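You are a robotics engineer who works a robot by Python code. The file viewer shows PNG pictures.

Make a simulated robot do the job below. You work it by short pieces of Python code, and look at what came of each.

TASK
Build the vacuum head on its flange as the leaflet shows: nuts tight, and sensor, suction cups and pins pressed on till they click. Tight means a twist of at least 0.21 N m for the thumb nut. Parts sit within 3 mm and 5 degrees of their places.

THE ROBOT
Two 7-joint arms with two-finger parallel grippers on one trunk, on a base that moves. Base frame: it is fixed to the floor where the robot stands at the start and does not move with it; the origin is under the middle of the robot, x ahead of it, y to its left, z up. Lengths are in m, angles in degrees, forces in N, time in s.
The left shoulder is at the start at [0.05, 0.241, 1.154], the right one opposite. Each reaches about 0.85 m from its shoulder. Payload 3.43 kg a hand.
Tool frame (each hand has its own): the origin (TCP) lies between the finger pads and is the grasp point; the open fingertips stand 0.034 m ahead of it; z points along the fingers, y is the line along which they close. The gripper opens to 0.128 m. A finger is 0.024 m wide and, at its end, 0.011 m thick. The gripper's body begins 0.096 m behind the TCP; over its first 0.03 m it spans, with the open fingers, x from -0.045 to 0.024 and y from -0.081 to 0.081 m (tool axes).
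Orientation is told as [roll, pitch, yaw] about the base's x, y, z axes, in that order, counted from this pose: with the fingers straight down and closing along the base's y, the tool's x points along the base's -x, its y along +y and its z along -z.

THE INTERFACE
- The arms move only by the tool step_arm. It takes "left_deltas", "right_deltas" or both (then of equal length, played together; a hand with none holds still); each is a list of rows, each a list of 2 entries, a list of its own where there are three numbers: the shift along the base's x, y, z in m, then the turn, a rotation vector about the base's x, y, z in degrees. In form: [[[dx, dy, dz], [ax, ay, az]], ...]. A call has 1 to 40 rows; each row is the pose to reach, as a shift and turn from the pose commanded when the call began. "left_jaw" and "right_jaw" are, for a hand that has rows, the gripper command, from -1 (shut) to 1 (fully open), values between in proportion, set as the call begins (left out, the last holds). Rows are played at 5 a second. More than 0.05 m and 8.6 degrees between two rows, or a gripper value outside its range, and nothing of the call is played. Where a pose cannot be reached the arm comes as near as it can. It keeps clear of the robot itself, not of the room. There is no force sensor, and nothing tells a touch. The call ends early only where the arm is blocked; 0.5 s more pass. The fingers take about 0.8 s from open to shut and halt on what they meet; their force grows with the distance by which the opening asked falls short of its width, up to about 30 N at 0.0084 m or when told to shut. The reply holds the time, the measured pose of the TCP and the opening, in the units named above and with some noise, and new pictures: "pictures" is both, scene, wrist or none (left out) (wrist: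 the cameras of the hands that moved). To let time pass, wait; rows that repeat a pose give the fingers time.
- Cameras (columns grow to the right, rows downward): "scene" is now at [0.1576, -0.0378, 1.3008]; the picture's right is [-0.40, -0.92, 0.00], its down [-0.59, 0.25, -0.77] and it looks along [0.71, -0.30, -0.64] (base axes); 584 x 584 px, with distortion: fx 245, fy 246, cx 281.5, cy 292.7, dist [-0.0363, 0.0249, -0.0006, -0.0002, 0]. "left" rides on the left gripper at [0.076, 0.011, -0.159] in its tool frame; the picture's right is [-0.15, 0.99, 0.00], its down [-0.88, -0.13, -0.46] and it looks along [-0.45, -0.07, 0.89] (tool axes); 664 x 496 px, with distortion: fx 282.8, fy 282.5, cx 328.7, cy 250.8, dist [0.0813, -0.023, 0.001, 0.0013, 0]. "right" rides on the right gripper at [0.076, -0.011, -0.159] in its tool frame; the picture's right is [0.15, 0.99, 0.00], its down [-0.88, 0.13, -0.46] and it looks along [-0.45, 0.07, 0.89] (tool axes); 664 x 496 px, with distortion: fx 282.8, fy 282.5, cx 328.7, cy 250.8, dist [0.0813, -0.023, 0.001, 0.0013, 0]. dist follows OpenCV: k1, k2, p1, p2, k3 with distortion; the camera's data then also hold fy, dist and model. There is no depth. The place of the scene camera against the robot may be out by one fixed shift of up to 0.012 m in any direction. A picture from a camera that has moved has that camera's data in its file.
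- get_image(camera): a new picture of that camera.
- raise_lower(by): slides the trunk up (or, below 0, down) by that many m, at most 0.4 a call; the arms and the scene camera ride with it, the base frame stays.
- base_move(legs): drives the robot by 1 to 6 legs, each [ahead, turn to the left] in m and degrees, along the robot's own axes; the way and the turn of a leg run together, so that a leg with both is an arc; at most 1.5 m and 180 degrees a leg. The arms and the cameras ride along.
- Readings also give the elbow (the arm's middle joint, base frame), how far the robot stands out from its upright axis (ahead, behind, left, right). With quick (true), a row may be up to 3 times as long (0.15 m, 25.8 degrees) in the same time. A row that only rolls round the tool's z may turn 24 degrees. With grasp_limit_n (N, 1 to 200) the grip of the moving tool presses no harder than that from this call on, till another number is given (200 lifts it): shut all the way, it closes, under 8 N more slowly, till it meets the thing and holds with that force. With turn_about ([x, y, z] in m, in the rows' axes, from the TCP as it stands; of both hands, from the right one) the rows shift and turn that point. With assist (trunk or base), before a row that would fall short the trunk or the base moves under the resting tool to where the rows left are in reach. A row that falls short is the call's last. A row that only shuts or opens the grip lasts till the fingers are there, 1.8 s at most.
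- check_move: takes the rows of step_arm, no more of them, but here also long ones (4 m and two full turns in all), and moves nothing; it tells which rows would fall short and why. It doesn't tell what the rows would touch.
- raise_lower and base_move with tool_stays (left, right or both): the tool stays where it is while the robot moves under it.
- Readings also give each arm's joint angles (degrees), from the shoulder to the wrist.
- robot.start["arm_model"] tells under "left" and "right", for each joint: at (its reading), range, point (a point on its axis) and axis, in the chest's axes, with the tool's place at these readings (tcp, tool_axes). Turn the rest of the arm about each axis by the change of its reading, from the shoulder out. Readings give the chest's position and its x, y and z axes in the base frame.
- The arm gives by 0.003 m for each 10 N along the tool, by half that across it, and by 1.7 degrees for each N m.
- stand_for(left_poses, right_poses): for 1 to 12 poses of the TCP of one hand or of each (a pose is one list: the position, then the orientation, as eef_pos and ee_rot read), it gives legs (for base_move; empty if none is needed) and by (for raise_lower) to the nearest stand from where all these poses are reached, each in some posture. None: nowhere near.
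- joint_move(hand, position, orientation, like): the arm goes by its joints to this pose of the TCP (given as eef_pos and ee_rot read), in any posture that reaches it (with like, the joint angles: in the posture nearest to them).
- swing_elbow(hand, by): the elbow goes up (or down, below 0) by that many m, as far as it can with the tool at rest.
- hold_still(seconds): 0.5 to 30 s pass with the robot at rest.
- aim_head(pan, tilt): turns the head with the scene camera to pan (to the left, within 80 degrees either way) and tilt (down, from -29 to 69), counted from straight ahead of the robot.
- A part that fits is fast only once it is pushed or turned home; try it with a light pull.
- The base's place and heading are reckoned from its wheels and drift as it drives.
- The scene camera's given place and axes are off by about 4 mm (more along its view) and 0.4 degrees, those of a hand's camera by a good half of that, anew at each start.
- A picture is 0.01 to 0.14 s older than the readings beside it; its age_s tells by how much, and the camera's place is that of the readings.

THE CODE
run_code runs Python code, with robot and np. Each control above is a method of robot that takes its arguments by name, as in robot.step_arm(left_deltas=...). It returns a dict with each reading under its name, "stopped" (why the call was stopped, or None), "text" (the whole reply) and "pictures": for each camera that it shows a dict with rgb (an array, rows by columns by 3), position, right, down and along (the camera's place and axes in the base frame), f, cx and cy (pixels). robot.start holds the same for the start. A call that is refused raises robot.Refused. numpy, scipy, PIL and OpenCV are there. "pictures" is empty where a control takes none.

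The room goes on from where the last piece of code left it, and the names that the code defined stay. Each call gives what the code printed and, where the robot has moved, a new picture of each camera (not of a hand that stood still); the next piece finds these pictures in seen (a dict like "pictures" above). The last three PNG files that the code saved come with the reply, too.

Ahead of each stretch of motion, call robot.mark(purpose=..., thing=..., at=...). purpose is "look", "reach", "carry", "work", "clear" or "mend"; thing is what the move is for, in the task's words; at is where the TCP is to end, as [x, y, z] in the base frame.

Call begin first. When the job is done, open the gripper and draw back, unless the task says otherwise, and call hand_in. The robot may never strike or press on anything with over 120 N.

Request:
begin()

```text
The code runs in /workdir/runs/start0.
time: 0.0
left_eef_pos: [0.3684, -0.0546, 1.1304]
left_ee_rot: [-0.1, -0.1, 0.1]
left_gripper_width: 0.1279
left_joint angles: [138.7, 0.6, -108.3, 82.9, -39.3, 83.9, -108.9]
left_elbow: [0.2603, 0.2234, 1.3815]
right_eef_pos: [0.2671, -0.3503, 1.1373]
right_ee_rot: [0.0, 0.0, 0.0]
right_gripper_width: 0.1279
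right_joint angles: [4.5, 107.0, 34.6, 122.9, -52.2, 110.5, -135.3]
right_elbow: [0.0563, -0.5338, 1.2564]
trunk travel left (down, up): [-0.325, 0.076]
robot x, y, heading: [-0.0006, 0.0002, 0.1]
stands out: [0.414, 0.28, 0.297, 0.605]
chest position: [0.0002, 0.0001, 1.1544]
chest axes: [[1.0, 0.0, 0.0], [0.0, 1.0, 0.0], [0.0, 0.0, 1.0]]
head pan, tilt: [-23.3, 39.7]
at 0 s; pictures: scene, right, left
```

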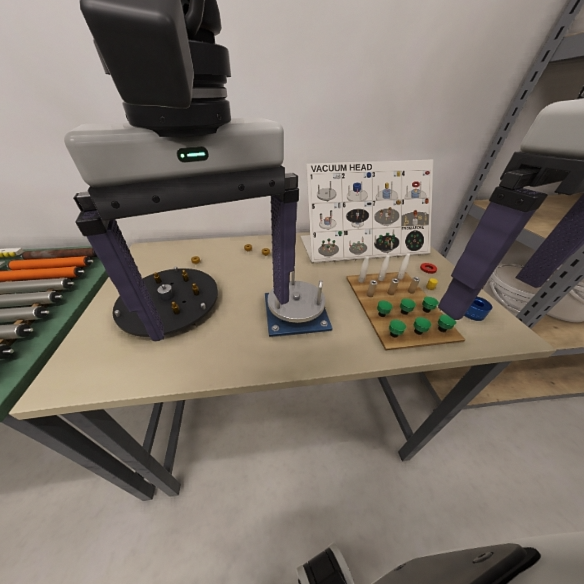

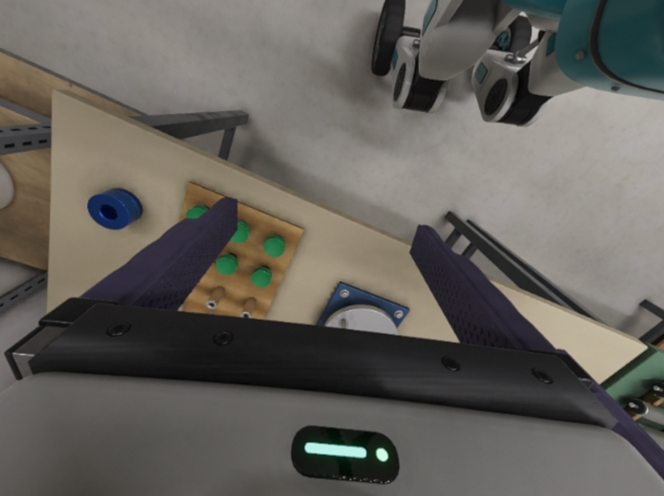

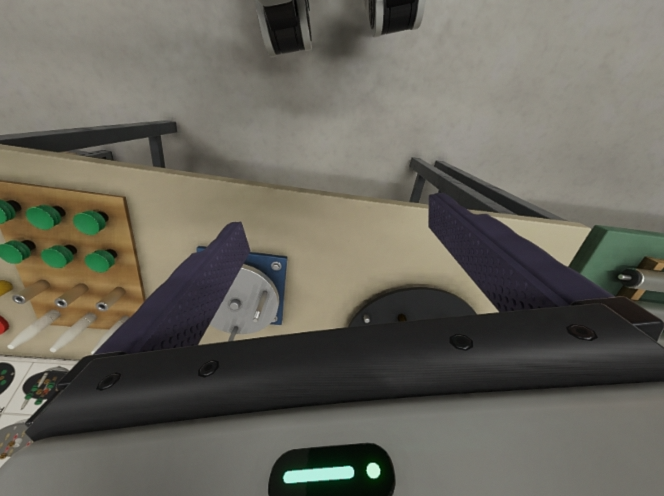

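```python
import cv2, numpy as np, json
from PIL import Image
st=robot.start
print(st.keys())
for k,v in st['pictures'].items():
    print(k,{a:(b if a!='rgb' else b.shape) for a,b in v.items()})
print(st['arm_model'])
def crop(p,box,s,name):
    im=Image.fromarray(p['rgb'] if isinstance(p,dict) else p).crop(box)
    im=im.resize((int(im.width*s),int(im.height*s)),Image.BICUBIC); im.save(name); return name
crop(st['pictures']['scene'],(295,150,445,275),8,'leaf.png')
crop(st['pictures']['scene'],(250,230,510,360),5,'a.png')
crop(st['pictures']['scene'],(90,220,350,360),5,'b.png')
```

```text
dict_keys(['stopped', 'text', 'time', 'left_eef_pos', 'left_ee_rot', 'left_gripper_width', 'left_joint angles', 'left_elbow', 'right_eef_pos', 'right_ee_rot', 'right_gripper_width', 'right_joint angles', 'right_elbow', 'trunk travel left (down, up)', 'robot x, y, heading', 'stands out', 'chest position', 'chest axes', 'head pan, tilt', 'pictures', 'arm_model'])
scene {'position': array([ 0.1576, -0.0378,  1.3008]), 'right': array([-0.3957, -0.9184,  0.    ]), 'down': array([-0.5861,  0.2525, -0.7699]), 'along': array([ 0.7071, -0.3046, -0.6382]), 'f': 245.0, 'cx': 281.5, 'cy': 292.7, 'fy': 246.0, 'dist': array([-0.0363,  0.0249, -0.0006, -0.0002,  0.    ]), 'model': 'radial', 'age_s': 0.034, 'rgb': (584, 584, 3)}
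right {'position': array([ 0.1892, -0.3622,  1.2963]), 'right': array([-1.464e-01,  9.893e-01,  5.000e-04]), 'down': array([0.8811, 0.1302, 0.4548]), 'along': array([ 0.4498,  0.0671, -0.8907]), 'f': 282.8, 'cx': 328.7, 'cy': 250.8, 'fy': 282.5, 'dist': array([ 0.0813, -0.023 ,  0.001 ,  0.0013,  0.    ]), 'model': 'radial', 'age_s': 0.049, 'rgb': (496, 664, 3)}
left {'position': array([ 0.2917, -0.044 ,  1.2891]), 'right': array([1.450e-01, 9.894e-01, 1.000e-04]), 'down': array([ 0.8806, -0.1291,  0.4559]), 'along': array([ 0.4511, -0.066 , -0.8901]), 'f': 282.8, 'cx': 328.7, 'cy': 250.8, 'fy': 282.5, 'dist': array([ 0.0813, -0.023 ,  0.001 ,  0.0013,  0.    ]), 'model': 'radial', 'age_s': 0.046, 'rgb': (496, 664, 3)}
{'left': {'at': [138.68, 0.58, -108.33, 82.87, -39.3, 83.85, -108.85], 'range': [[-66.0, 170.0], [-23.0, 147.0], [-147.0, 147.0], [2.0, 144.0], [-164.0, 164.0], [-115.0, 115.0], [-172.0, 172.0]], 'point': [[0.05, 0.1768, 0.0], [0.05, 0.2412, 0.0], [0.1114, 0.2421, 0.0698], [0.2595, 0.2253, 0.2288], [0.303, 0.1375, 0.2341], [0.3688, -0.0543, 0.2125], [0.3689, -0.0544, 0.1575]], 'axis': [[0.0, -1.0, 0.0], [-0.7511, 0.0, 0.6602], [-0.6602, -0.01, -0.751], [0.7109, 0.3145, -0.6291], [-0.3226, 0.9406, 0.1057], [0.9459, 0.3243, 0.0009], [-0.0013, 0.0011, 1.0]], 'slides': [False, False, False, False, False, False, False], 'tcp': [0.3691, -0.0546, -0.0235], 'tool_axes': [[-1.0, -0.0013, -0.0013], [-0.0013, 1.0, -0.0011], [0.0013, -0.0011, -1.0]]}, 'right': {'at': [4.46, 107.02, 34.61, 122.87, -52.22, 110.48, -135.27], 'range': [[-66.0, 170.0], [-23.0, 147.0], [-147.0, 147.0], [2.0, 144.0], [-164.0, 164.0], [-115.0, 115.0], [-172.0, 172.0]], 'point': [[0.05, -0.1767, 0.0], [0.05, -0.2411, 0.0], [0.0479, -0.3301, 0.0271], [0.0585, -0.5342, 0.1026], [0.1305, -0.4853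, 0.1477], [0.2664, -0.3509, 0.2191], [0.2664, -0.3509, 0.1641]], 'axis': [[0.0, -1.0, 0.0], [-0.997, 0.0, -0.0778], [-0.0228, -0.9562, 0.2918], [-0.6275, 0.2409, 0.7404], [0.6661, 0.6586, 0.3502], [-0.7031, 0.711, 0.0001], [0.0001, 0.0003, -1.0]], 'slides': [False, False, False, False, False, False, False], 'tcp': [0.2664, -0.3509, -0.0169], 'tool_axes': [[-1.0, 0.0009, -0.0001], [0.0009, 1.0, 0.0003], [0.0001, 0.0003, -1.0]]}}
at 0 s; pictures: leaf.png, a.png, b.png
```

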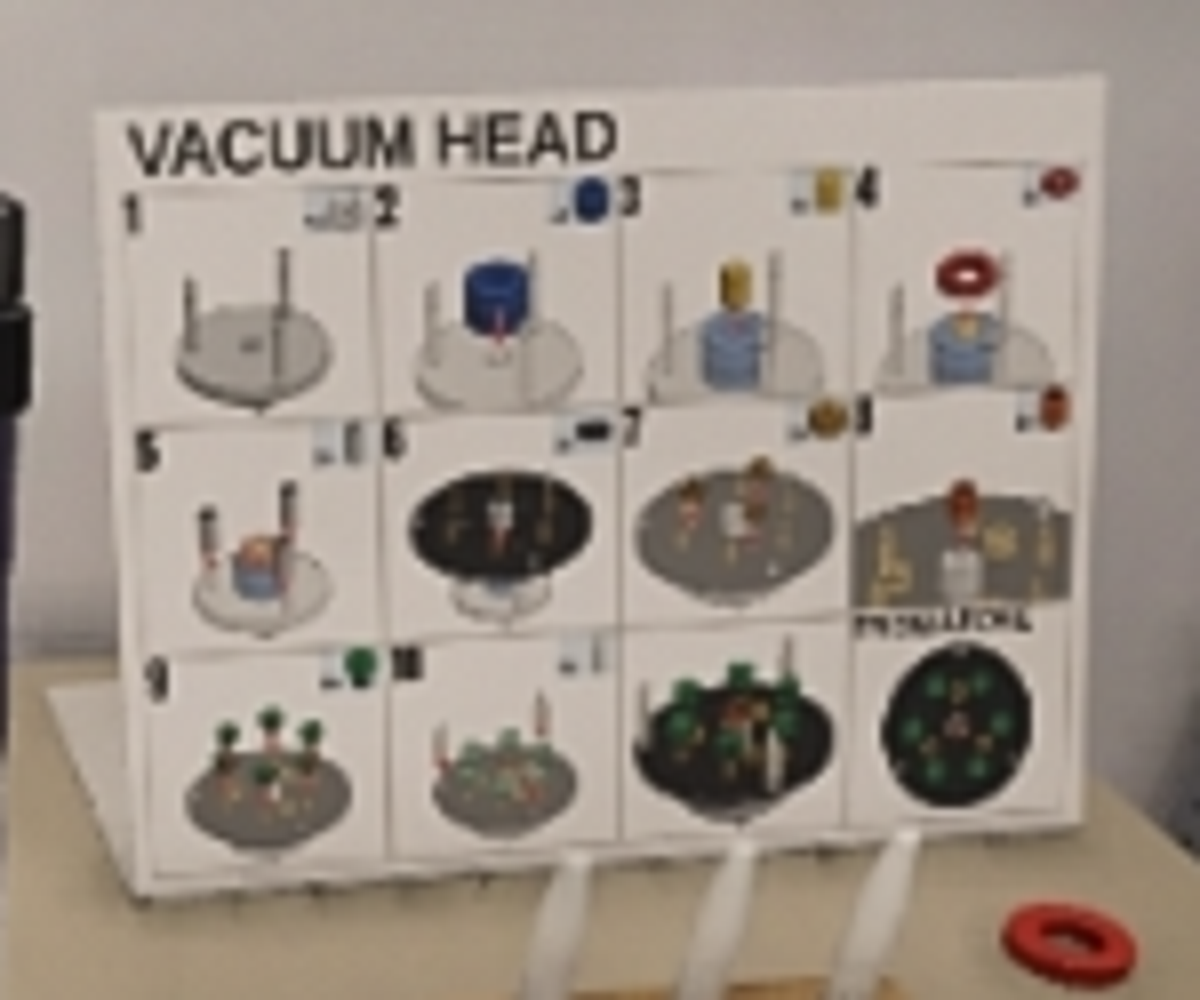

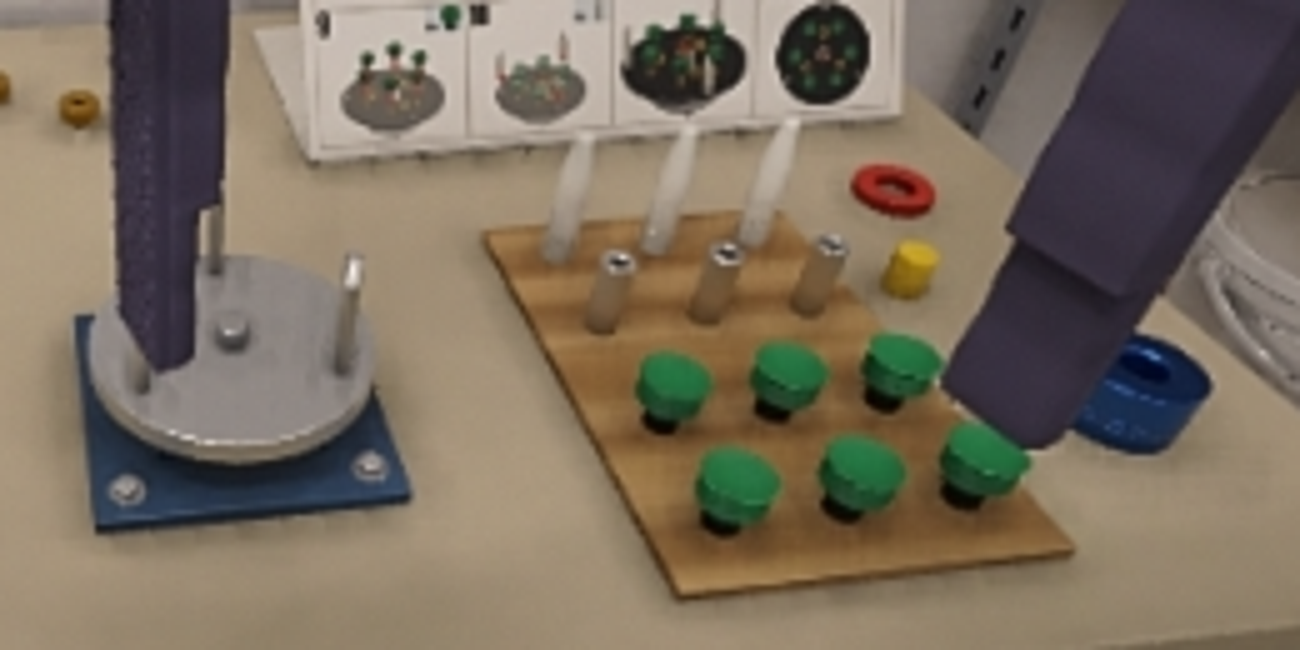

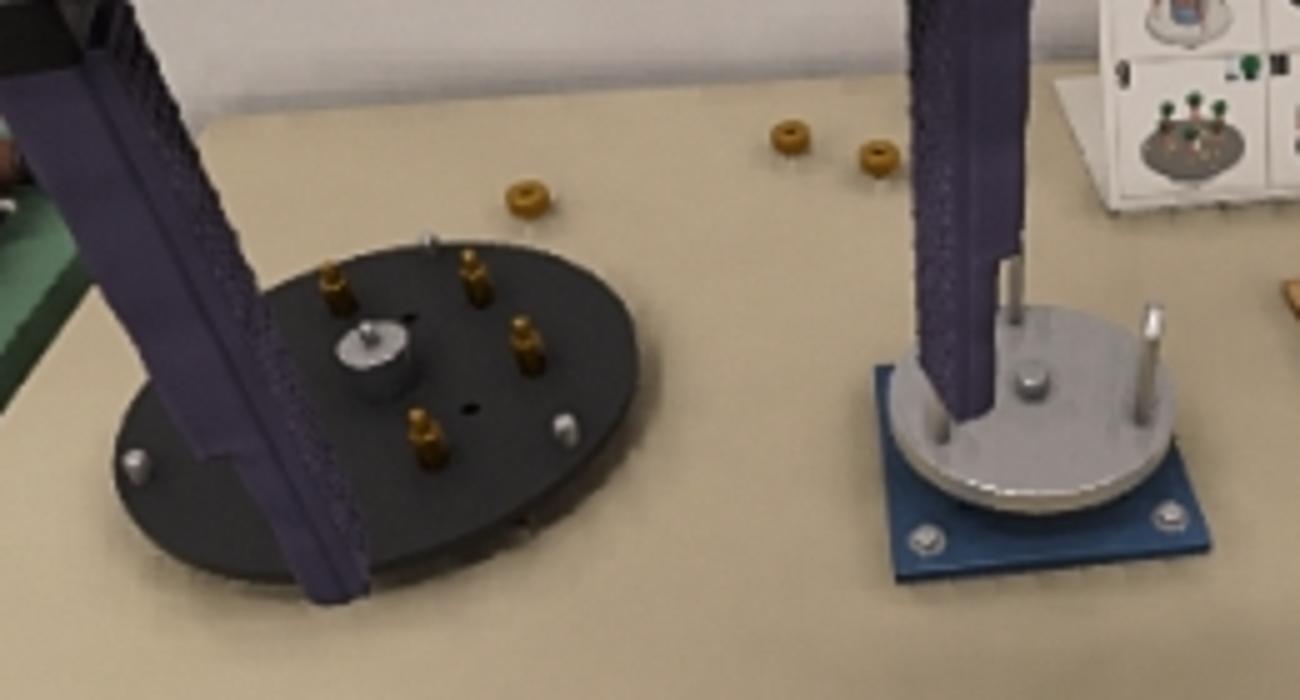

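```python
lib = r'''
import cv2, numpy as np
from PIL import Image, ImageDraw
from scipy.spatial.transform import Rotation as Rot
from scipy.optimize import least_squares
np.set_printoptions(precision=4,suppress=True,linewidth=160)
def Kof(p): return np.array([[p['f'],0,p['cx']],[0,p.get('fy',p['f']),p['cy']],[0,0,1.]])
def Rof(p):
    R=np.stack([p['right'],p['down'],p['along']],1).astype(float)
    u,_,vt=np.linalg.svd(R); return u@vt
def ray(p,uv):
    uv=np.array(uv,float).reshape(-1,1,2)
    n=cv2.undistortPointsIter(uv,Kof(p),np.array(p['dist'],float),None,None,(3,50,1e-9)).reshape(-1,2)
    d=np.c_[n,np.ones(len(n))]@Rof(p).T
    d/=np.linalg.norm(d,axis=1)[:,None]
    return d[0] if len(d)==1 else d
def proj(p,X):
    X=np.array(X,float); one=X.ndim==1
    Xc=(X.reshape(-1,3)-p['position'])@Rof(p)
    x=Xc[:,0]/Xc[:,2]; y=Xc[:,1]/Xc[:,2]
    k1,k2,p1,p2,k3=p['dist']; r2=x*x+y*y; c=1+k1*r2+k2*r2*r2+k3*r2**3
    xd=x*c+2*p1*x*y+p2*(r2+2*x*x); yd=y*c+p1*(r2+2*y*y)+2*p2*x*y
    uv=np.c_[p['f']*xd+p['cx'],p.get('fy',p['f'])*yd+p['cy']]
    return uv[0] if one else uv
def onz(p,uv,z):
    d=ray(p,uv); o=np.array(p['position'])
    if d.ndim==1: return o+d*(z-o[2])/d[2]
    return o+d*((z-o[2])/d[:,2])[:,None]
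def tri(obs):
    A=np.zeros((3,3)); b=np.zeros(3)
    for p,uv in obs:
        d=ray(p,uv); M=np.eye(3)-np.outer(d,d); A+=M; b+=M@p['position']
    X=np.linalg.solve(A,b)
    return X,[np.round(proj(p,X)-uv,1).tolist() for p,uv in obs]
def zoom(p,box,s,name=None,grid=10,pts=None,gain=1.0,gamma=1.0,lines=None):
    a=p['rgb'] if isinstance(p,dict) else p
    a=np.clip(255*(np.clip(a.astype(float)*gain/255,0,1))**gamma,0,255).astype(np.uint8)
    x0,y0,x1,y1=[int(round(v)) for v in box]
    im=Image.fromarray(a).crop((x0,y0,x1,y1)); im=im.resize((int(im.width*s),int(im.height*s)),Image.BICUBIC)
    d=ImageDraw.Draw(im)
    T=lambda u,v:((u-x0+.5)*s,(v-y0+.5)*s)
    if grid:
        for u in range((x0//grid+1)*grid,x1,grid):
            X=T(u,0)[0]; d.line([X,0,X,8],fill=(255,0,255)); d.text((X-8,9),str(u),fill=(255,0,255))
            for v in range((y0//grid+1)*grid,y1,grid):
                Y=T(0,v)[1]; d.rectangle([X-.5,Y-.5,X+.5,Y+.5],fill=(255,0,255))
        for v in range((y0//grid+1)*grid,y1,grid):
            Y=T(0,v)[1]; d.line([0,Y,8,Y],fill=(255,0,255)); d.text((10,Y-5),str(v),fill=(255,0,255))
    if pts is not None:
        for u,v in np.array(pts).reshape(-1,2):
            X,Y=T(u,v); d.line([X-5,Y,X+5,Y],fill=(0,255,255)); d.line([X,Y-5,X,Y+5],fill=(0,255,255))
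    if lines is not None:
        for L in lines:
            for u,v in L:
                X,Y=T(u,v); d.ellipse([X-1,Y-1,X+1,Y+1],fill=(0,255,255))
    if name: im.save(name)
    return im
def hcat(ims,name):
    W=sum(i.width for i in ims); H=max(i.height for i in ims); o=Image.new('RGB',(W,H)); x=0
    for i in ims: o.paste(i,(x,0)); x+=i.width
    if name: o.save(name)
    return o
def circ(c,r,n=40):
    t=np.linspace(0,2*np.pi,n,endpoint=False); return np.array(c)+np.c_[r*np.cos(t),r*np.sin(t),0*t]
def avg(cam,n=6):
    ps=[robot.get_image(camera=cam)['pictures'][cam] for _ in range(n)]
    p=dict(ps[-1]); p['rgb']=np.mean([q['rgb'].astype(float) for q in ps],0).round().astype(np.uint8)
    for k in ('position','right','down','along'): p[k]=np.mean([q[k] for q in ps],0)
    return p
'''
open('lib.py','w').write(lib); exec(lib)
r=robot.get_image(camera='scene'); print(r.keys(), r['text'])
S0=avg('scene',8); L0=avg('left',6); R0=avg('right',6)
zoom(S0,(250,230,510,360),5,'a.png')
zoom(L0,(0,170,300,370),4.5,'b.png')
zoom(R0,(70,160,420,350),4,'c.png')
```

```text
dict_keys(['stopped', 'text', 'taken', 'pictures']) taken
at 0 s; pictures: a.png, b.png, c.png
```

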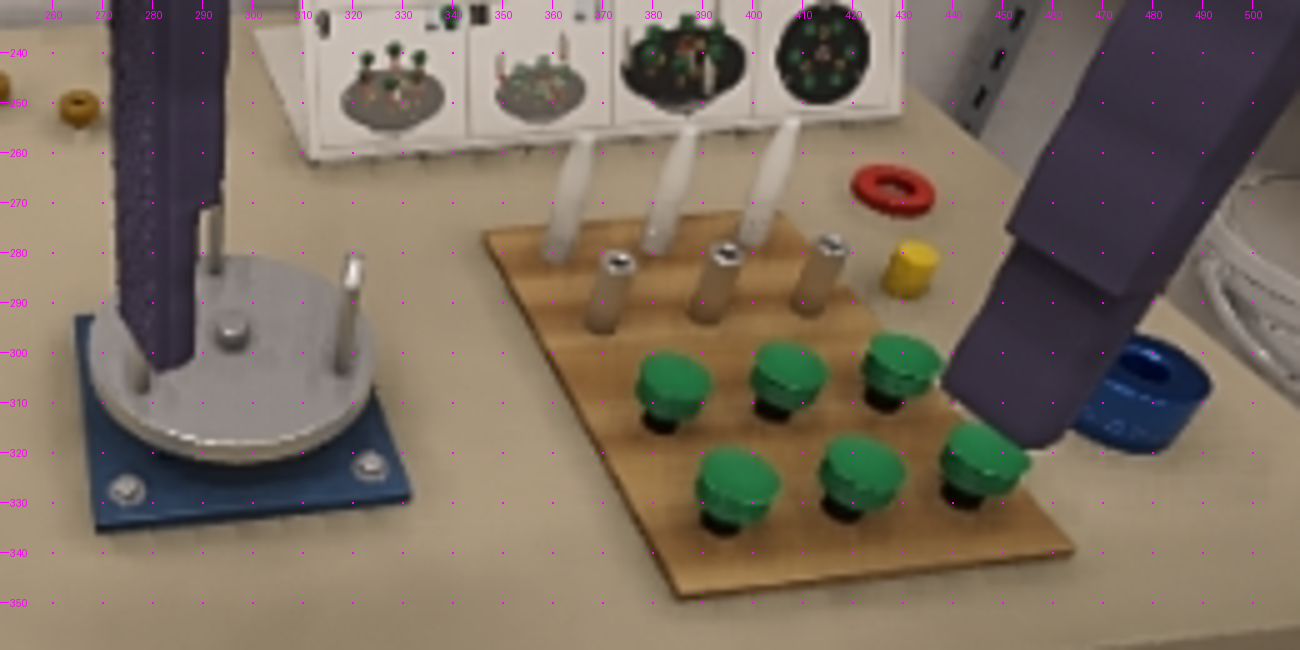

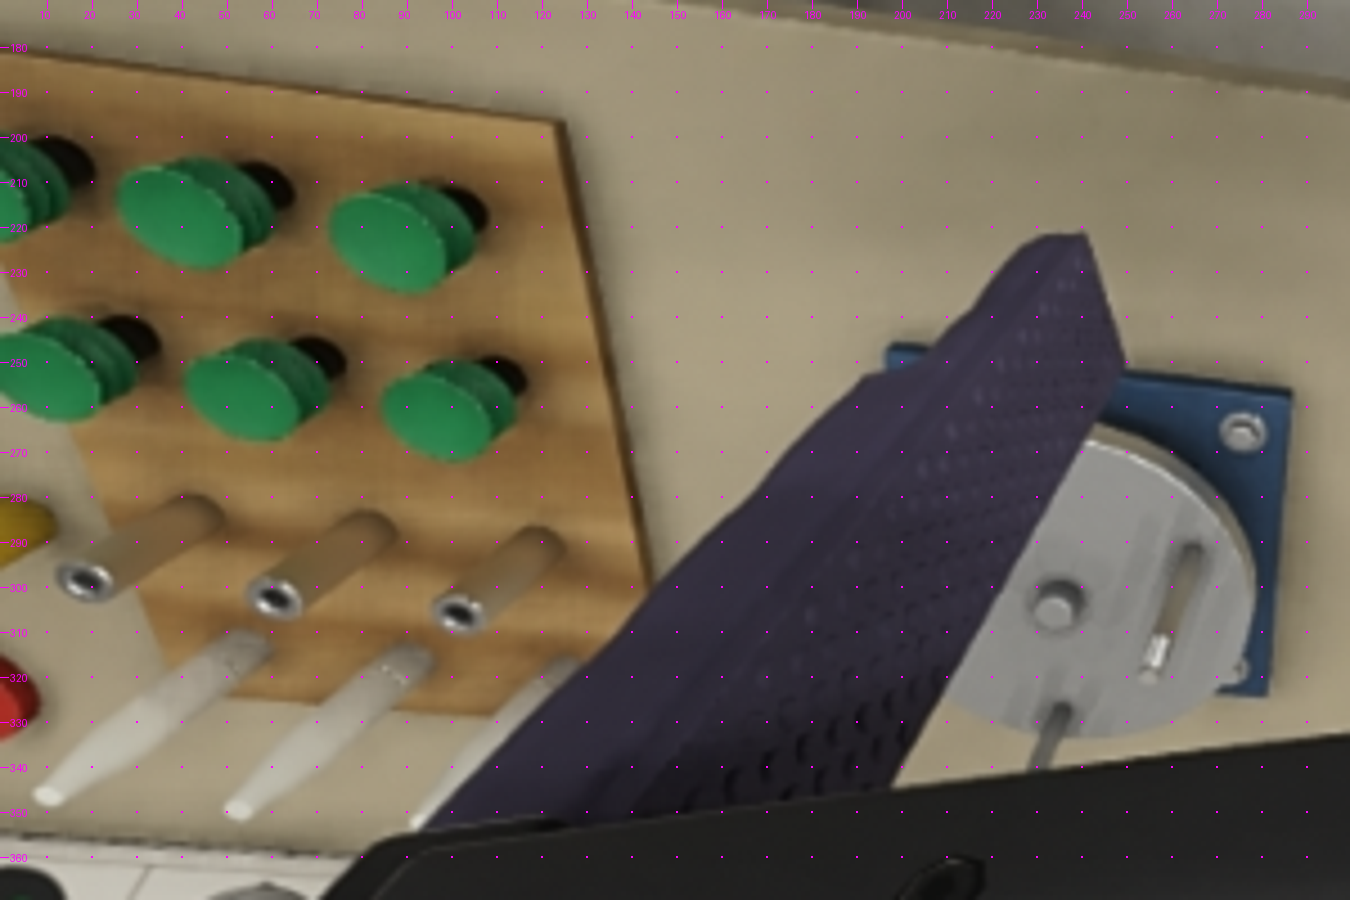

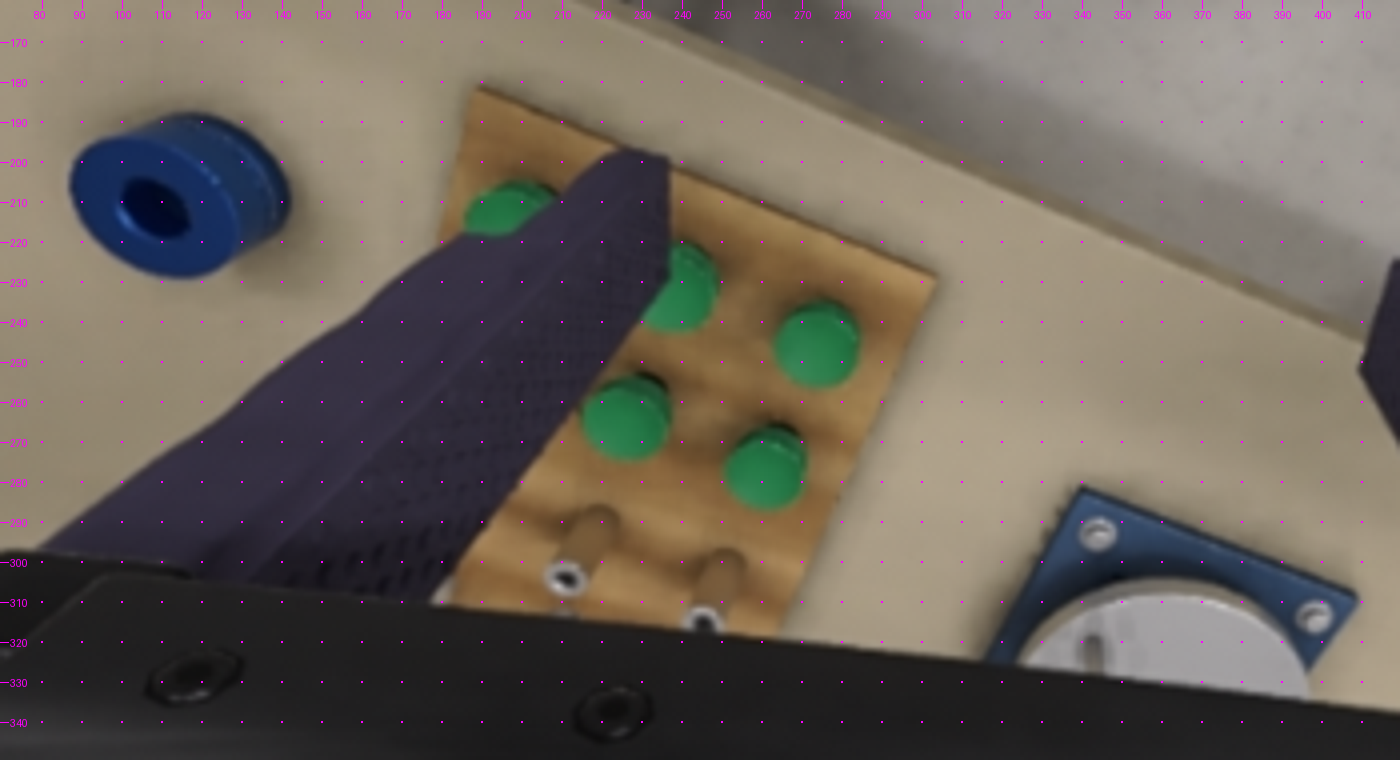

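```python
F={'board_FL':[(S0,(385,348.7)),(L0,(124,196.5)),(R0,(303.7,228))],
'board_FR':[(S0,(464,339)),(R0,(188.7,181.3))],
'base_FL':[(S0,(268.7,334.5)),(L0,(286.5,256.5)),(R0,(408.7,308.5))],
'base_FR':[(S0,(331.3,328)),(L0,(196.5,246.7)),(R0,(339.8,281.7))],
'boltL':[(S0,(274.8,327)),(L0,(275.5,265.7)),(R0,(398,313.7))],
'sp1':[(S0,(373,281.7)),(L0,(101.3,305.8)),(R0,(245,315.2))],
'sp2':[(S0,(394.7,280)),(L0,(60.5,302.4)),(R0,(210.8,304))],
'sp3':[(S0,(415.7,278.3)),(L0,(18.5,298.6))],
'boss':[(S0,(295.9,294.4)),(L0,(233.9,305))],
'cup1':[(S0,(397,324.8)),(L0,(85.5,223.3)),(R0,(273.5,246.3))],
'cup4':[(S0,(384.3,304.8)),(L0,(95.7,262.5)),(R0,(260.3,277.8))],
'cup5':[(S0,(407.5,302.7)),(L0,(53.2,257.7)),(R0,(225.5,265.3))],
'pin2':[(S0,(387.5,254.7)),(L0,(52.5,349.5))],
'pin3':[(S0,(408,253.3)),(L0,(10.3,346.3))],
'blue':[(S0,(479,302)),(R0,(108,211.2))],
}
for k,o in F.items(): print(k,*tri(o))
```

```text
board_FL [ 0.3746 -0.3765  0.8583] [[-1.9, 1.9], [-4.7, 1.3], [0.2, 0.2]]
board_FR [ 0.317  -0.5474  0.8795] [[-0.2, -0.2], [-0.0, -0.4]]
base_FL [ 0.5149 -0.1562  0.8558] [[-1.1, 2.5], [-2.9, 2.0], [0.6, 0.9]]
base_FR [ 0.4714 -0.2992  0.8603] [[-1.2, 2.3], [-3.4, 1.6], [0.2, 1.0]]
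boltL [ 0.5257 -0.1765  0.8626] [[-1.0, 2.3], [-2.6, 1.6], [0.4, 1.1]]
sp1 [ 0.5321 -0.4577  0.908 ] [[-1.5, 2.2], [-4.7, 1.8], [-0.1, 1.0]]
sp2 [ 0.5146 -0.5142  0.9091] [[-1.9, 2.1], [-5.6, 1.6], [-0.3, 1.0]]
sp3 [ 0.4993 -0.5735  0.9084] [[-2.0, 1.9], [-6.2, 2.3]]
boss [ 0.5477 -0.2374  0.9297] [[-2.0, 1.2], [-3.6, 1.1]]
cup1 [ 0.3976 -0.4192  0.8946] [[-1.6, 1.8], [-4.6, 1.2], [0.0, 0.4]]
cup4 [ 0.46   -0.4374  0.8953] [[-1.4, 1.9], [-4.3, 1.2], [-0.1, 0.9]]
cup5 [ 0.4426 -0.4934  0.8964] [[-1.9, 1.9], [-5.4, 1.2], [-0.2, 0.6]]
pin2 [ 0.5758 -0.5295  0.9486] [[-2.1, 2.2], [-6.8, 3.2]]
pin3 [ 0.5611 -0.5904  0.9465] [[-2.2, 2.3], [-7.5, 3.4]]
blue [ 0.3652 -0.6398  0.9161] [[0.1, 0.1], [0.0, 0.2]]
at 0 s; pictures: none, as the robot has not moved
```

```python
def adj(p,x):
    q=dict(p); R=Rof(p)@Rot.from_rotvec(x[3:6]).as_matrix()
    q['position']=p['position']+Rof(p)@x[:3]; q['right'],q['down'],q['along']=R[:,0],R[:,1],R[:,2]; return q
cams=[S0,L0,R0]
def res(x):
    cs={id(c):adj(c,x[6*i:6*i+6]) for i,c in enumerate(cams)}
    out=[]
    for j,(k,o) in enumerate(F.items()):
        X=x[18+3*j:21+3*j]
        for p,uv in o: out+=list((proj(cs[id(p)],X)-uv)/0.4)
    out+=list(x[0:3]/0.007)+list(x[3:6]/np.radians(.3))
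    for i in (6,12): out+=list(x[i:i+3]/0.002)+list(x[i+3:i+6]/np.radians(.2))
    P={k:x[18+3*j:21+3*j] for j,k in enumerate(F)}
    for a,b in [('board_FL','board_FR'),('base_FL','base_FR'),('sp1','sp2'),('sp2','sp3'),('cup1','cup4'),('cup4','cup5'),('pin2','pin3')]: out.append((P[a][2]-P[b][2])/0.0005)
    return np.array(out)
x0=np.r_[np.zeros(18),np.concatenate([tri(o)[0] for o in F.values()])]
s=least_squares(res,x0,x_scale=0.001); print(s.cost)
for i in range(3): print(s.x[6*i:6*i+3]*1000,np.degrees(s.x[6*i+3:6*i+6]))
for j,k in enumerate(F): print(k,s.x[18+3*j:21+3*j])
print(np.round(s.fun*0.4,1))
for k,o in F.items():
    oo=[a for a in o if a[0] is not S0]
    if len(oo)==2: print(k,*tri(oo))
```

```text
14.313426667965155
[-1.6573  6.3717  6.1024] [-0.3117 -0.4307  0.0396]
[-0.3748  0.4851  1.7839] [-0.1652  0.0122  0.0372]
[ 0.6309 -0.12   -2.4019] [0.0193 0.0892 0.0759]
board_FL [ 0.3773 -0.3755  0.8497]
board_FR [ 0.3254 -0.5605  0.8499]
base_FL [ 0.5165 -0.1529  0.851 ]
base_FR [ 0.4751 -0.2977  0.8512]
boltL [ 0.5282 -0.1734  0.8567]
sp1 [ 0.538  -0.4593  0.8981]
sp2 [ 0.5211 -0.5174  0.8981]
sp3 [ 0.5039 -0.5753  0.8981]
boss [ 0.5684 -0.2464  0.9015]
cup1 [ 0.4009 -0.4196  0.8858]
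cup4 [ 0.4645 -0.4385  0.8858]
cup5 [ 0.4475 -0.4959  0.8858]
pin2 [ 0.584  -0.5348  0.9353]
pin3 [ 0.5669 -0.5929  0.9352]
blue [ 0.3787 -0.6629  0.8841]
[-0.2  0.1 -0.3  0.   0.2  0.1 -0.5  0.3 -0.2 -0.1 -0.2  0.1 -0.5  0.3  0.4  0.   0.1  0.3  0.2  0.  -0.3  0.1 -0.  -0.1  0.  -0.1 -0.1  0.1  0.2 -0.2  0.1
  0.1  0.  -0.2  0.  -0.2  0.   0.   0.  -0.1  0.1 -0.1  0.1 -0.  -0.1  0.  -0.   0.   0.4 -0.4  0.2 -0.1  0.1  0.   0.5 -0.4  0.4 -0.3 -0.1  0.1  0.2 -0.3
  0.1 -0.   0.  -0.  -0.2  0.4 -0.1  0.1 -0.3  0.4 -0.2  0.1 -0.  -0.   0.  -0.  -0.1  0.4  0.3 -0.4 -0.6  0.1 -0.1  0.1  0.4 -0.3  0.   0.1  0.1 -0.  -0.5
  0.   0.2  0.2 -0.2 -0.2  0.  -0.  -0.   0.   0. ]
board_FL [ 0.3767 -0.3767  0.8489] [[-0.1, 0.9], [0.3, -0.7]]
base_FL [ 0.5184 -0.1533  0.8458] [[-0.1, 0.9], [0.3, -0.7]]
base_FR [ 0.4741 -0.2985  0.8512] [[-0.1, 0.5], [0.2, -0.5]]
boltL [ 0.5289 -0.1742  0.8539] [[-0.1, 0.5], [0.1, -0.4]]
sp1 [ 0.5366 -0.4594  0.8989] [[-0.2, 0.6], [0.2, -0.5]]
sp2 [ 0.5196 -0.5171  0.8993] [[-0.2, 0.5], [0.2, -0.5]]
cup1 [ 0.3998 -0.4201  0.8868] [[-0.1, 0.7], [0.2, -0.6]]
cup4 [ 0.463  -0.4386  0.8873] [[-0.1, 0.4], [0.1, -0.3]]
cup5 [ 0.4462 -0.4957  0.8873] [[-0.2, 0.6], [0.2, -0.5]]
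at 0 s; pictures: none, as the robot has not moved
```

```python
S0a=adj(S0,s.x[:6]); L0a=adj(L0,s.x[6:12]); R0a=adj(R0,s.x[12:18]); XS=s.x[:6].copy()
zt=0.845
for k,uv,z in [('tFL',(9,412),zt),('tFR',(555,351),zt),('tBL',(131,243),zt),('tmid',(300,380.5),zt),('plate c',(164.5,289.5),zt+0.045),('nut1',(195.5,259),zt+.012),('nut2',(247.7,246.6),zt+.012),('nut3',(265.5,250.6),zt+.012),('ring',(428.3,266.7),zt+.008),('yellow',(432.5,280),zt+.025),('leafBL',(311.5,261.5),zt),('leafBR',(429.5,252.5),zt),('pin1',(366.3,256.5),.935),('cup2',(422.3,322),.886),('cup3',(447,320),.886),('cup6',(430.3,300.7),.886),('legL',(178,495),0),('legR',(403,459),0),('legL2',(152,499),0)]:
    print(k,onz(S0a,uv,z))
zoom(S0,(0,130,584,520),2.2,'a.png',grid=20)
zoom(S0,(300,155,440,270),9,'leaf.png',grid=0)
zoom(L0,(330,150,664,340),4,'b.png',grid=20,gamma=.6)
```

```text
tFL [0.5377 0.3404 0.845 ]
tFR [ 0.2272 -0.7185  0.845 ]
tBL [1.1493 0.17   0.845 ]
tmid [ 0.3856 -0.1704  0.845 ]
plate c [0.7348 0.0547 0.89  ]
nut1 [ 0.9114 -0.0421  0.857 ]
nut2 [ 0.9204 -0.2261  0.857 ]
nut3 [ 0.8687 -0.2748  0.857 ]
ring [ 0.5738 -0.7222  0.853 ]
yellow [ 0.5029 -0.6516  0.87  ]
leafBL [ 0.7599 -0.3982  0.845 ]
leafBR [ 0.6457 -0.8117  0.845 ]
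pin1 [ 0.6013 -0.4763  0.935 ]
cup2 [ 0.3838 -0.4768  0.886 ]
cup3 [ 0.3657 -0.5339  0.886 ]
cup6 [ 0.4296 -0.5526  0.886 ]
legL [0.5448 0.2768 0.    ]
legR [ 0.2753 -0.6817  0.    ]
legL2 [0.5742 0.3764 0.    ]
at 0 s; pictures: a.png, leaf.png, b.png
```

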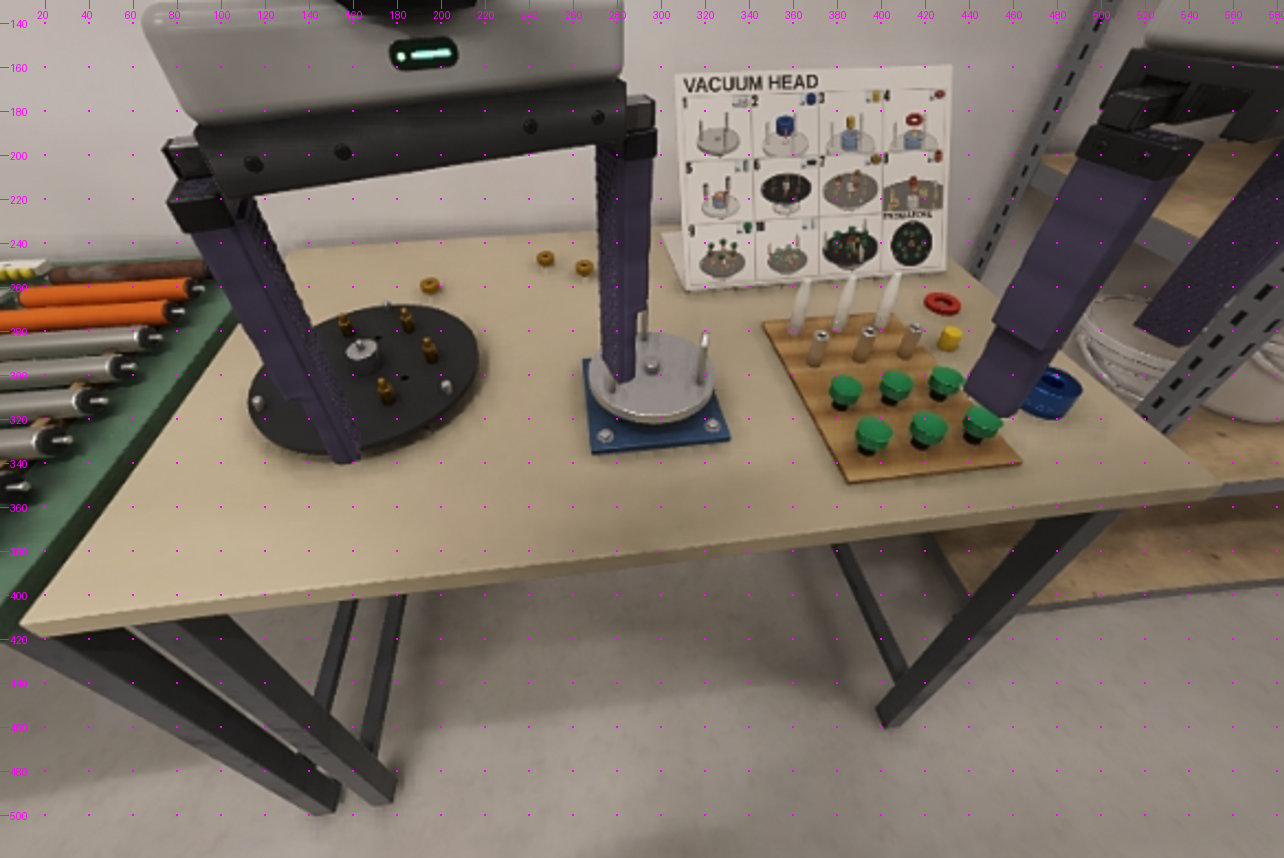

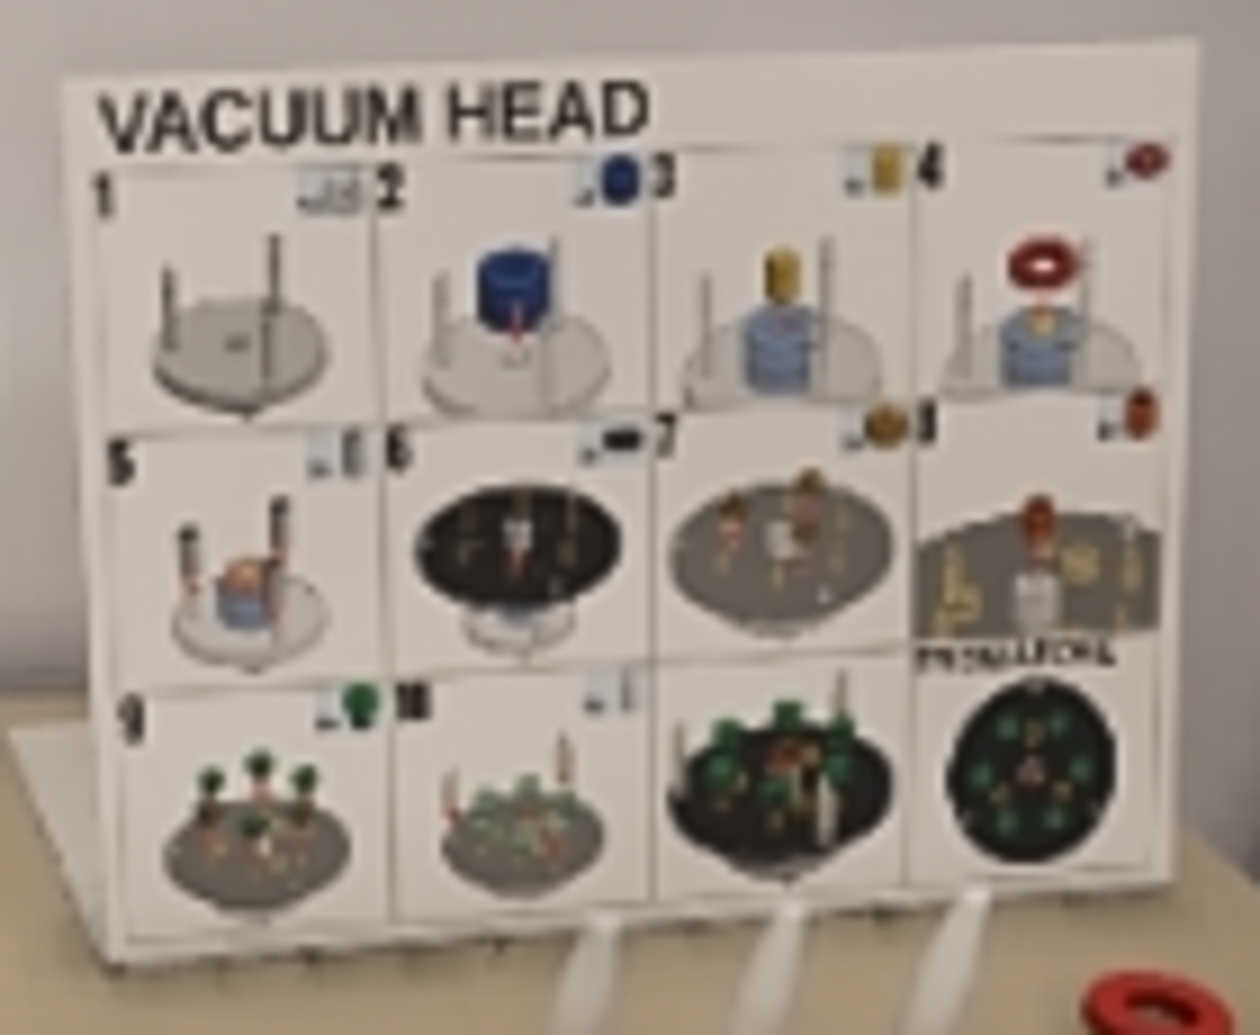

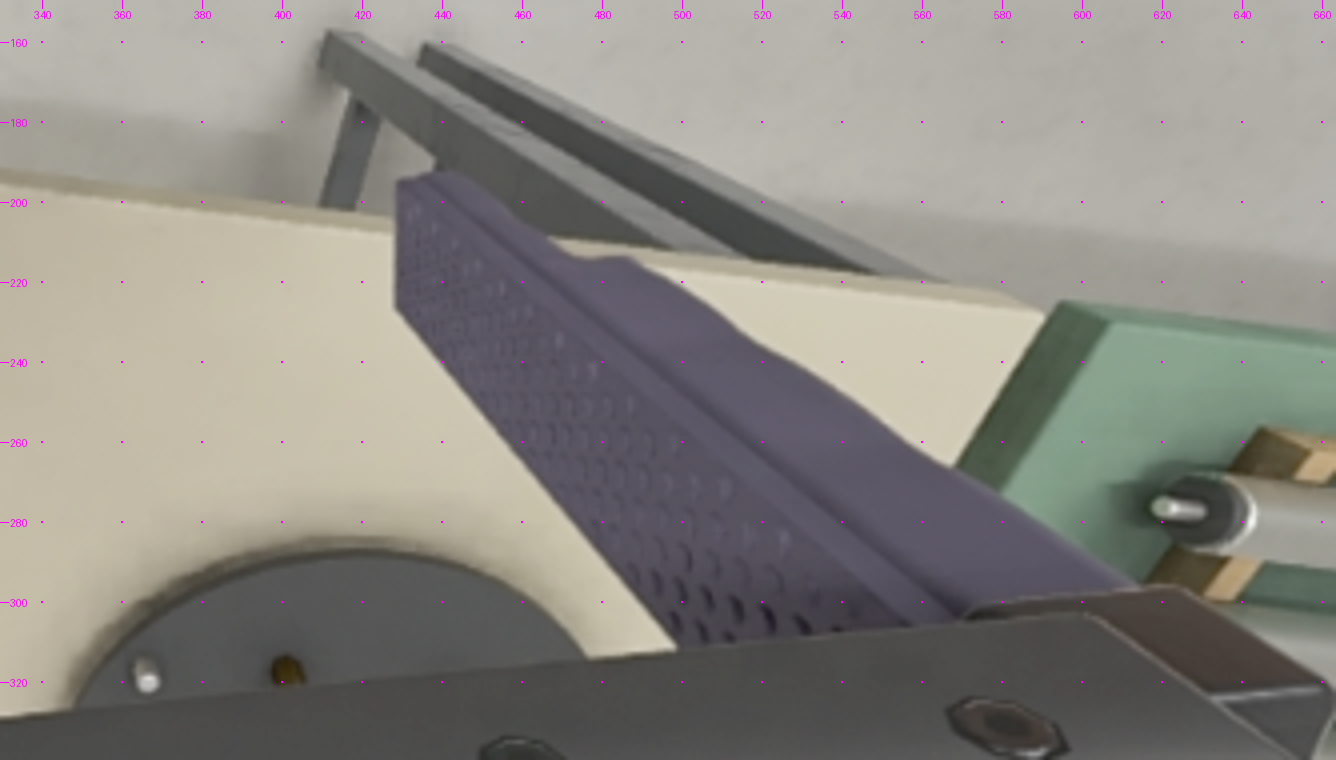

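```python
zoom(R0,(350,0,664,140),4.2,'a.png',grid=20,gamma=.8)
zoom(S0,(260,500,584,584),4,'b.png',grid=20,gamma=.8)
for uv in [(568,40),(580,70),(610,90),(660,100),(600,10),(590,50),(520,15),(470,10)]:
    print(uv,[onz(R0,uv,z) for z in (0.6,0.7,0.8,0.85,0.9,1.0)])
print(onz(L0,[(285,53),(395,35)],0.08))
```

```text
(568, 40) [array([0.0246, 0.0761, 0.6   ]), array([0.0483, 0.0132, 0.7   ]), array([ 0.0719, -0.0498,  0.8   ]), array([ 0.0837, -0.0813,  0.85  ]), array([ 0.0955, -0.1127,  0.9   ]), array([ 0.1192, -0.1757,  1.    ])]
(580, 70) [array([0.0668, 0.1252, 0.6   ]), array([0.0844, 0.0552, 0.7   ]), array([ 0.102 , -0.0148,  0.8   ]), array([ 0.1108, -0.0498,  0.85  ]), array([ 0.1195, -0.0848,  0.9   ]), array([ 0.1371, -0.1548,  1.    ])]
(610, 90) [array([0.0917, 0.2029, 0.6   ]), array([0.1057, 0.1218, 0.7   ]), array([0.1197, 0.0406, 0.8   ]), array([0.1267, 0.    , 0.85  ]), array([ 0.1337, -0.0406,  0.9   ]), array([ 0.1477, -0.1217,  1.    ])]
(660, 100) [array([0.0955, 0.3122, 0.6   ]), array([0.109 , 0.2153, 0.7   ]), array([0.1224, 0.1185, 0.8   ]), array([0.1292, 0.07  , 0.85  ]), array([0.1359, 0.0216, 0.9   ]), array([ 0.1493, -0.0752,  1.    ])]
(600, 10) [array([-0.0243,  0.1092,  0.6   ]), array([0.0063, 0.0415, 0.7   ]), array([ 0.037 , -0.0262,  0.8   ]), array([ 0.0523, -0.06  ,  0.85  ]), array([ 0.0677, -0.0939,  0.9   ]), array([ 0.0983, -0.1616,  1.    ])]
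(590, 50) [array([0.0342, 0.1256, 0.6   ]), array([0.0564, 0.0556, 0.7   ]), array([ 0.0787, -0.0145,  0.8   ]), array([ 0.0898, -0.0495,  0.85  ]), array([ 0.101 , -0.0845,  0.9   ]), array([ 0.1232, -0.1546,  1.    ])]
(520, 15) [array([ 0.0005, -0.0306,  0.6   ]), array([ 0.0276, -0.0782,  0.7   ]), array([ 0.0547, -0.1259,  0.8   ]), array([ 0.0682, -0.1497,  0.85  ]), array([ 0.0818, -0.1735,  0.9   ]), array([ 0.1089, -0.2211,  1.    ])]
(470, 10) [array([ 0.0049, -0.1245,  0.6   ]), array([ 0.0313, -0.1586,  0.7   ]), array([ 0.0578, -0.1928,  0.8   ]), array([ 0.0711, -0.2098,  0.85  ]), array([ 0.0843, -0.2269,  0.9   ]), array([ 0.1108, -0.261 ,  1.    ])]
[[ 0.1219 -0.1721  0.08  ]
 [ 0.1297  0.2041  0.08  ]]
at 0 s; pictures: a.png, b.png
```

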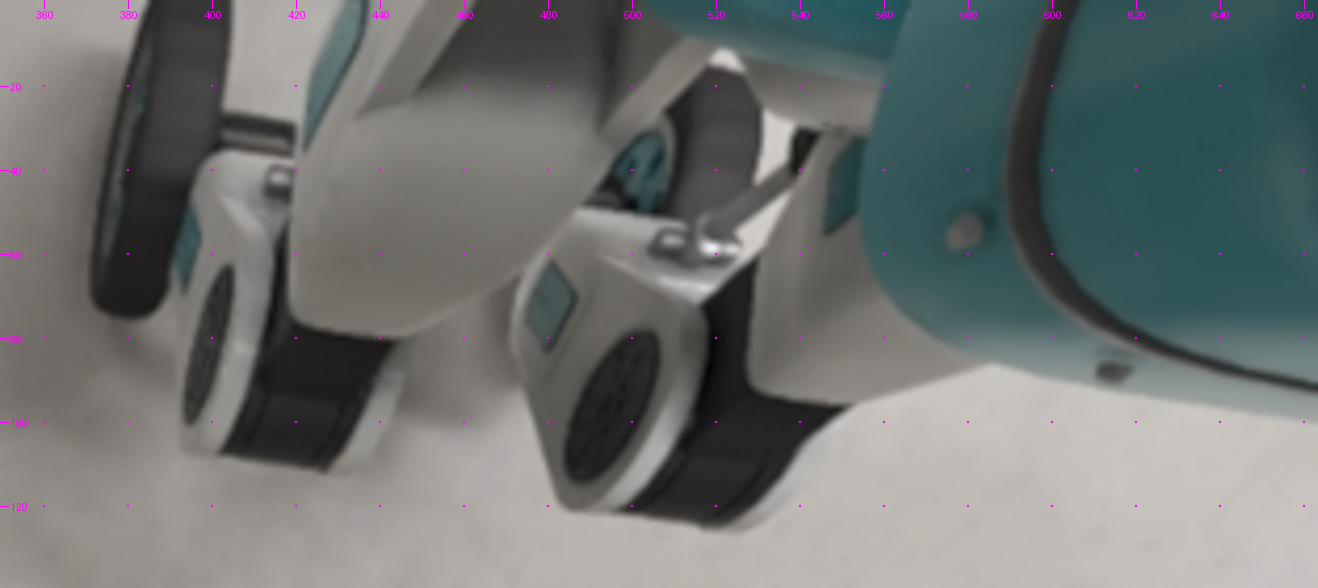

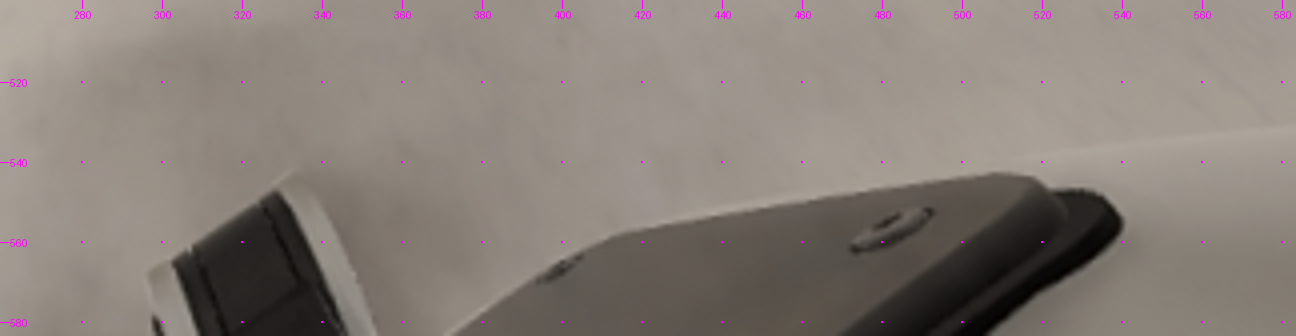

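```python
th=np.radians(-16.34); U=np.array([np.cos(th),np.sin(th),0]); V=np.array([-np.sin(th),np.cos(th),0])
uvz=lambda X:np.array([X@U,X@V,X[2]])
W=lambda u,v,z:u*U+v*V+np.array([0,0,z])
for k,uv,zs in [('shelf lower front',(468,404),(0.1,.15,.2)),('shelf lower front',(583,393),(0.1,.15,.2)),('post',(520,328),(0.3,.5,.7,.85,1)),('post',(580,275),(.5,.7,.85,1.)),('post',(530,215),(.85,1.,1.1,1.2)),('back post',(447,240),(0.5,.6,.7,.85))]:
    print(k,[uvz(onz(S0a,uv,z)) for z in zs])
print([uvz(onz(R0a,(20,138),z)) for z in (0,.2,.4,.6,.8)])
print([uvz(onz(R0a,(20,72),z)) for z in (0.1,.2,.6)])
ps=[robot.get_image(camera='right')['pictures']['right'] for _ in range(8)]
print(np.array([np.r_[p['position'],p['along'],p['right']] for p in ps]))
lib2=r'''
AM=robot.start['arm_model']
def fk(h,q):
    m=AM[h]; R=np.eye(3); t=np.zeros(3); pts=[]; axs=[]
    for i in range(7):
        a=np.array(m['axis'][i]); a=a/np.linalg.norm(a); p=np.array(m['point'][i])
        pts.append(R@p+t); axs.append(R@a)
        Ri=Rot.from_rotvec(a*np.radians(q[i]-m['at'][i])).as_matrix()
        t=R@(p-Ri@p)+t; R=R@Ri
    return R@np.array(m['tcp'])+t, R@np.array(m['tool_axes']).T, np.array(pts), np.array(axs)
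RD=np.diag([-1.,1,-1])
def Rtool(rpy): return Rot.from_euler('xyz',rpy,degrees=True).as_matrix()@RD
def rpyof(R): return Rot.from_matrix(R@RD).as_euler('xyz',degrees=True)
def ik(h,pos,R,q0,w=1e-4):
    lo,hi=np.array(AM[h]['range']).T
    def f(q):
        p,Rq,_,_=fk(h,q); return np.r_[(p-pos),0.2*Rot.from_matrix(Rq@R.T).as_rotvec(),w*np.radians(q-q0)]
    s=least_squares(f,np.clip(q0,lo+1.1,hi-1.1),bounds=(lo+1,hi-1)); return s.x,np.linalg.norm(s.fun[:6])
'''
open('lib2.py','w').write(lib2); exec(lib2)
```

```text
shelf lower front [array([ 0.6154, -0.9649,  0.1   ]), array([ 0.5964, -0.924 ,  0.15  ]), array([ 0.5774, -0.8831,  0.2   ])]
shelf lower front [array([ 0.6112, -1.5643,  0.1   ]), array([ 0.5924, -1.4983,  0.15  ]), array([ 0.5736, -1.4322,  0.2   ])]
post [array([ 0.8868, -1.3658,  0.3   ]), array([ 0.7408, -1.0885,  0.5   ]), array([ 0.5948, -0.8112,  0.7   ]), array([ 0.4853, -0.6032,  0.85  ]), array([ 0.3758, -0.3952,  1.    ])]
post [array([ 1.0496, -1.7233,  0.5   ]), array([ 0.8256, -1.2857,  0.7   ]), array([ 0.6576, -0.9575,  0.85  ]), array([ 0.4897, -0.6293,  1.    ])]
post [array([ 1.0876, -1.2232,  0.85  ]), array([ 0.7737, -0.8048,  1.    ]), array([ 0.5645, -0.5259,  1.1   ]), array([ 0.3552, -0.247 ,  1.2   ])]
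back post [array([ 1.5162, -1.2802,  0.5   ]), array([ 1.3453, -1.1173,  0.6   ]), array([ 1.1744, -0.9545,  0.7   ]), array([ 0.918 , -0.7102,  0.85  ])]
[array([ 0.9372, -1.3719,  0.    ]), array([ 0.8363, -1.2059,  0.2   ]), array([ 0.7354, -1.0399,  0.4   ]), array([ 0.6345, -0.8739,  0.6   ]), array([ 0.5336, -0.7079,  0.8   ])]
[array([ 0.6519, -1.2843,  0.1   ]), array([ 0.6211, -1.2017,  0.2   ]), array([ 0.4976, -0.8712,  0.6   ])]
[[ 0.1892 -0.3622  1.2963  0.4498  0.0671 -0.8907 -0.1464  0.9893  0.0005]
 [ 0.1892 -0.3622  1.2963  0.4498  0.0671 -0.8907 -0.1464  0.9893  0.0005]
 [ 0.1892 -0.3622  1.2963  0.4498  0.0671 -0.8907 -0.1464  0.9893  0.0005]
 [ 0.1892 -0.3622  1.2963  0.4498  0.0671 -0.8907 -0.1464  0.9893  0.0005]
 [ 0.1892 -0.3622  1.2963  0.4498  0.0671 -0.8907 -0.1464  0.9893  0.0005]
 [ 0.1892 -0.3622  1.2963  0.4498  0.0671 -0.8907 -0.1464  0.9893  0.0005]
 [ 0.1892 -0.3622  1.2963  0.4498  0.0671 -0.8907 -0.1464  0.9893  0.0005]
 [ 0.1892 -0.3622  1.2963  0.4498  0.0671 -0.8907 -0.1464  0.9893  0.0005]]
at 0 s; pictures: none, as the robot has not moved
```

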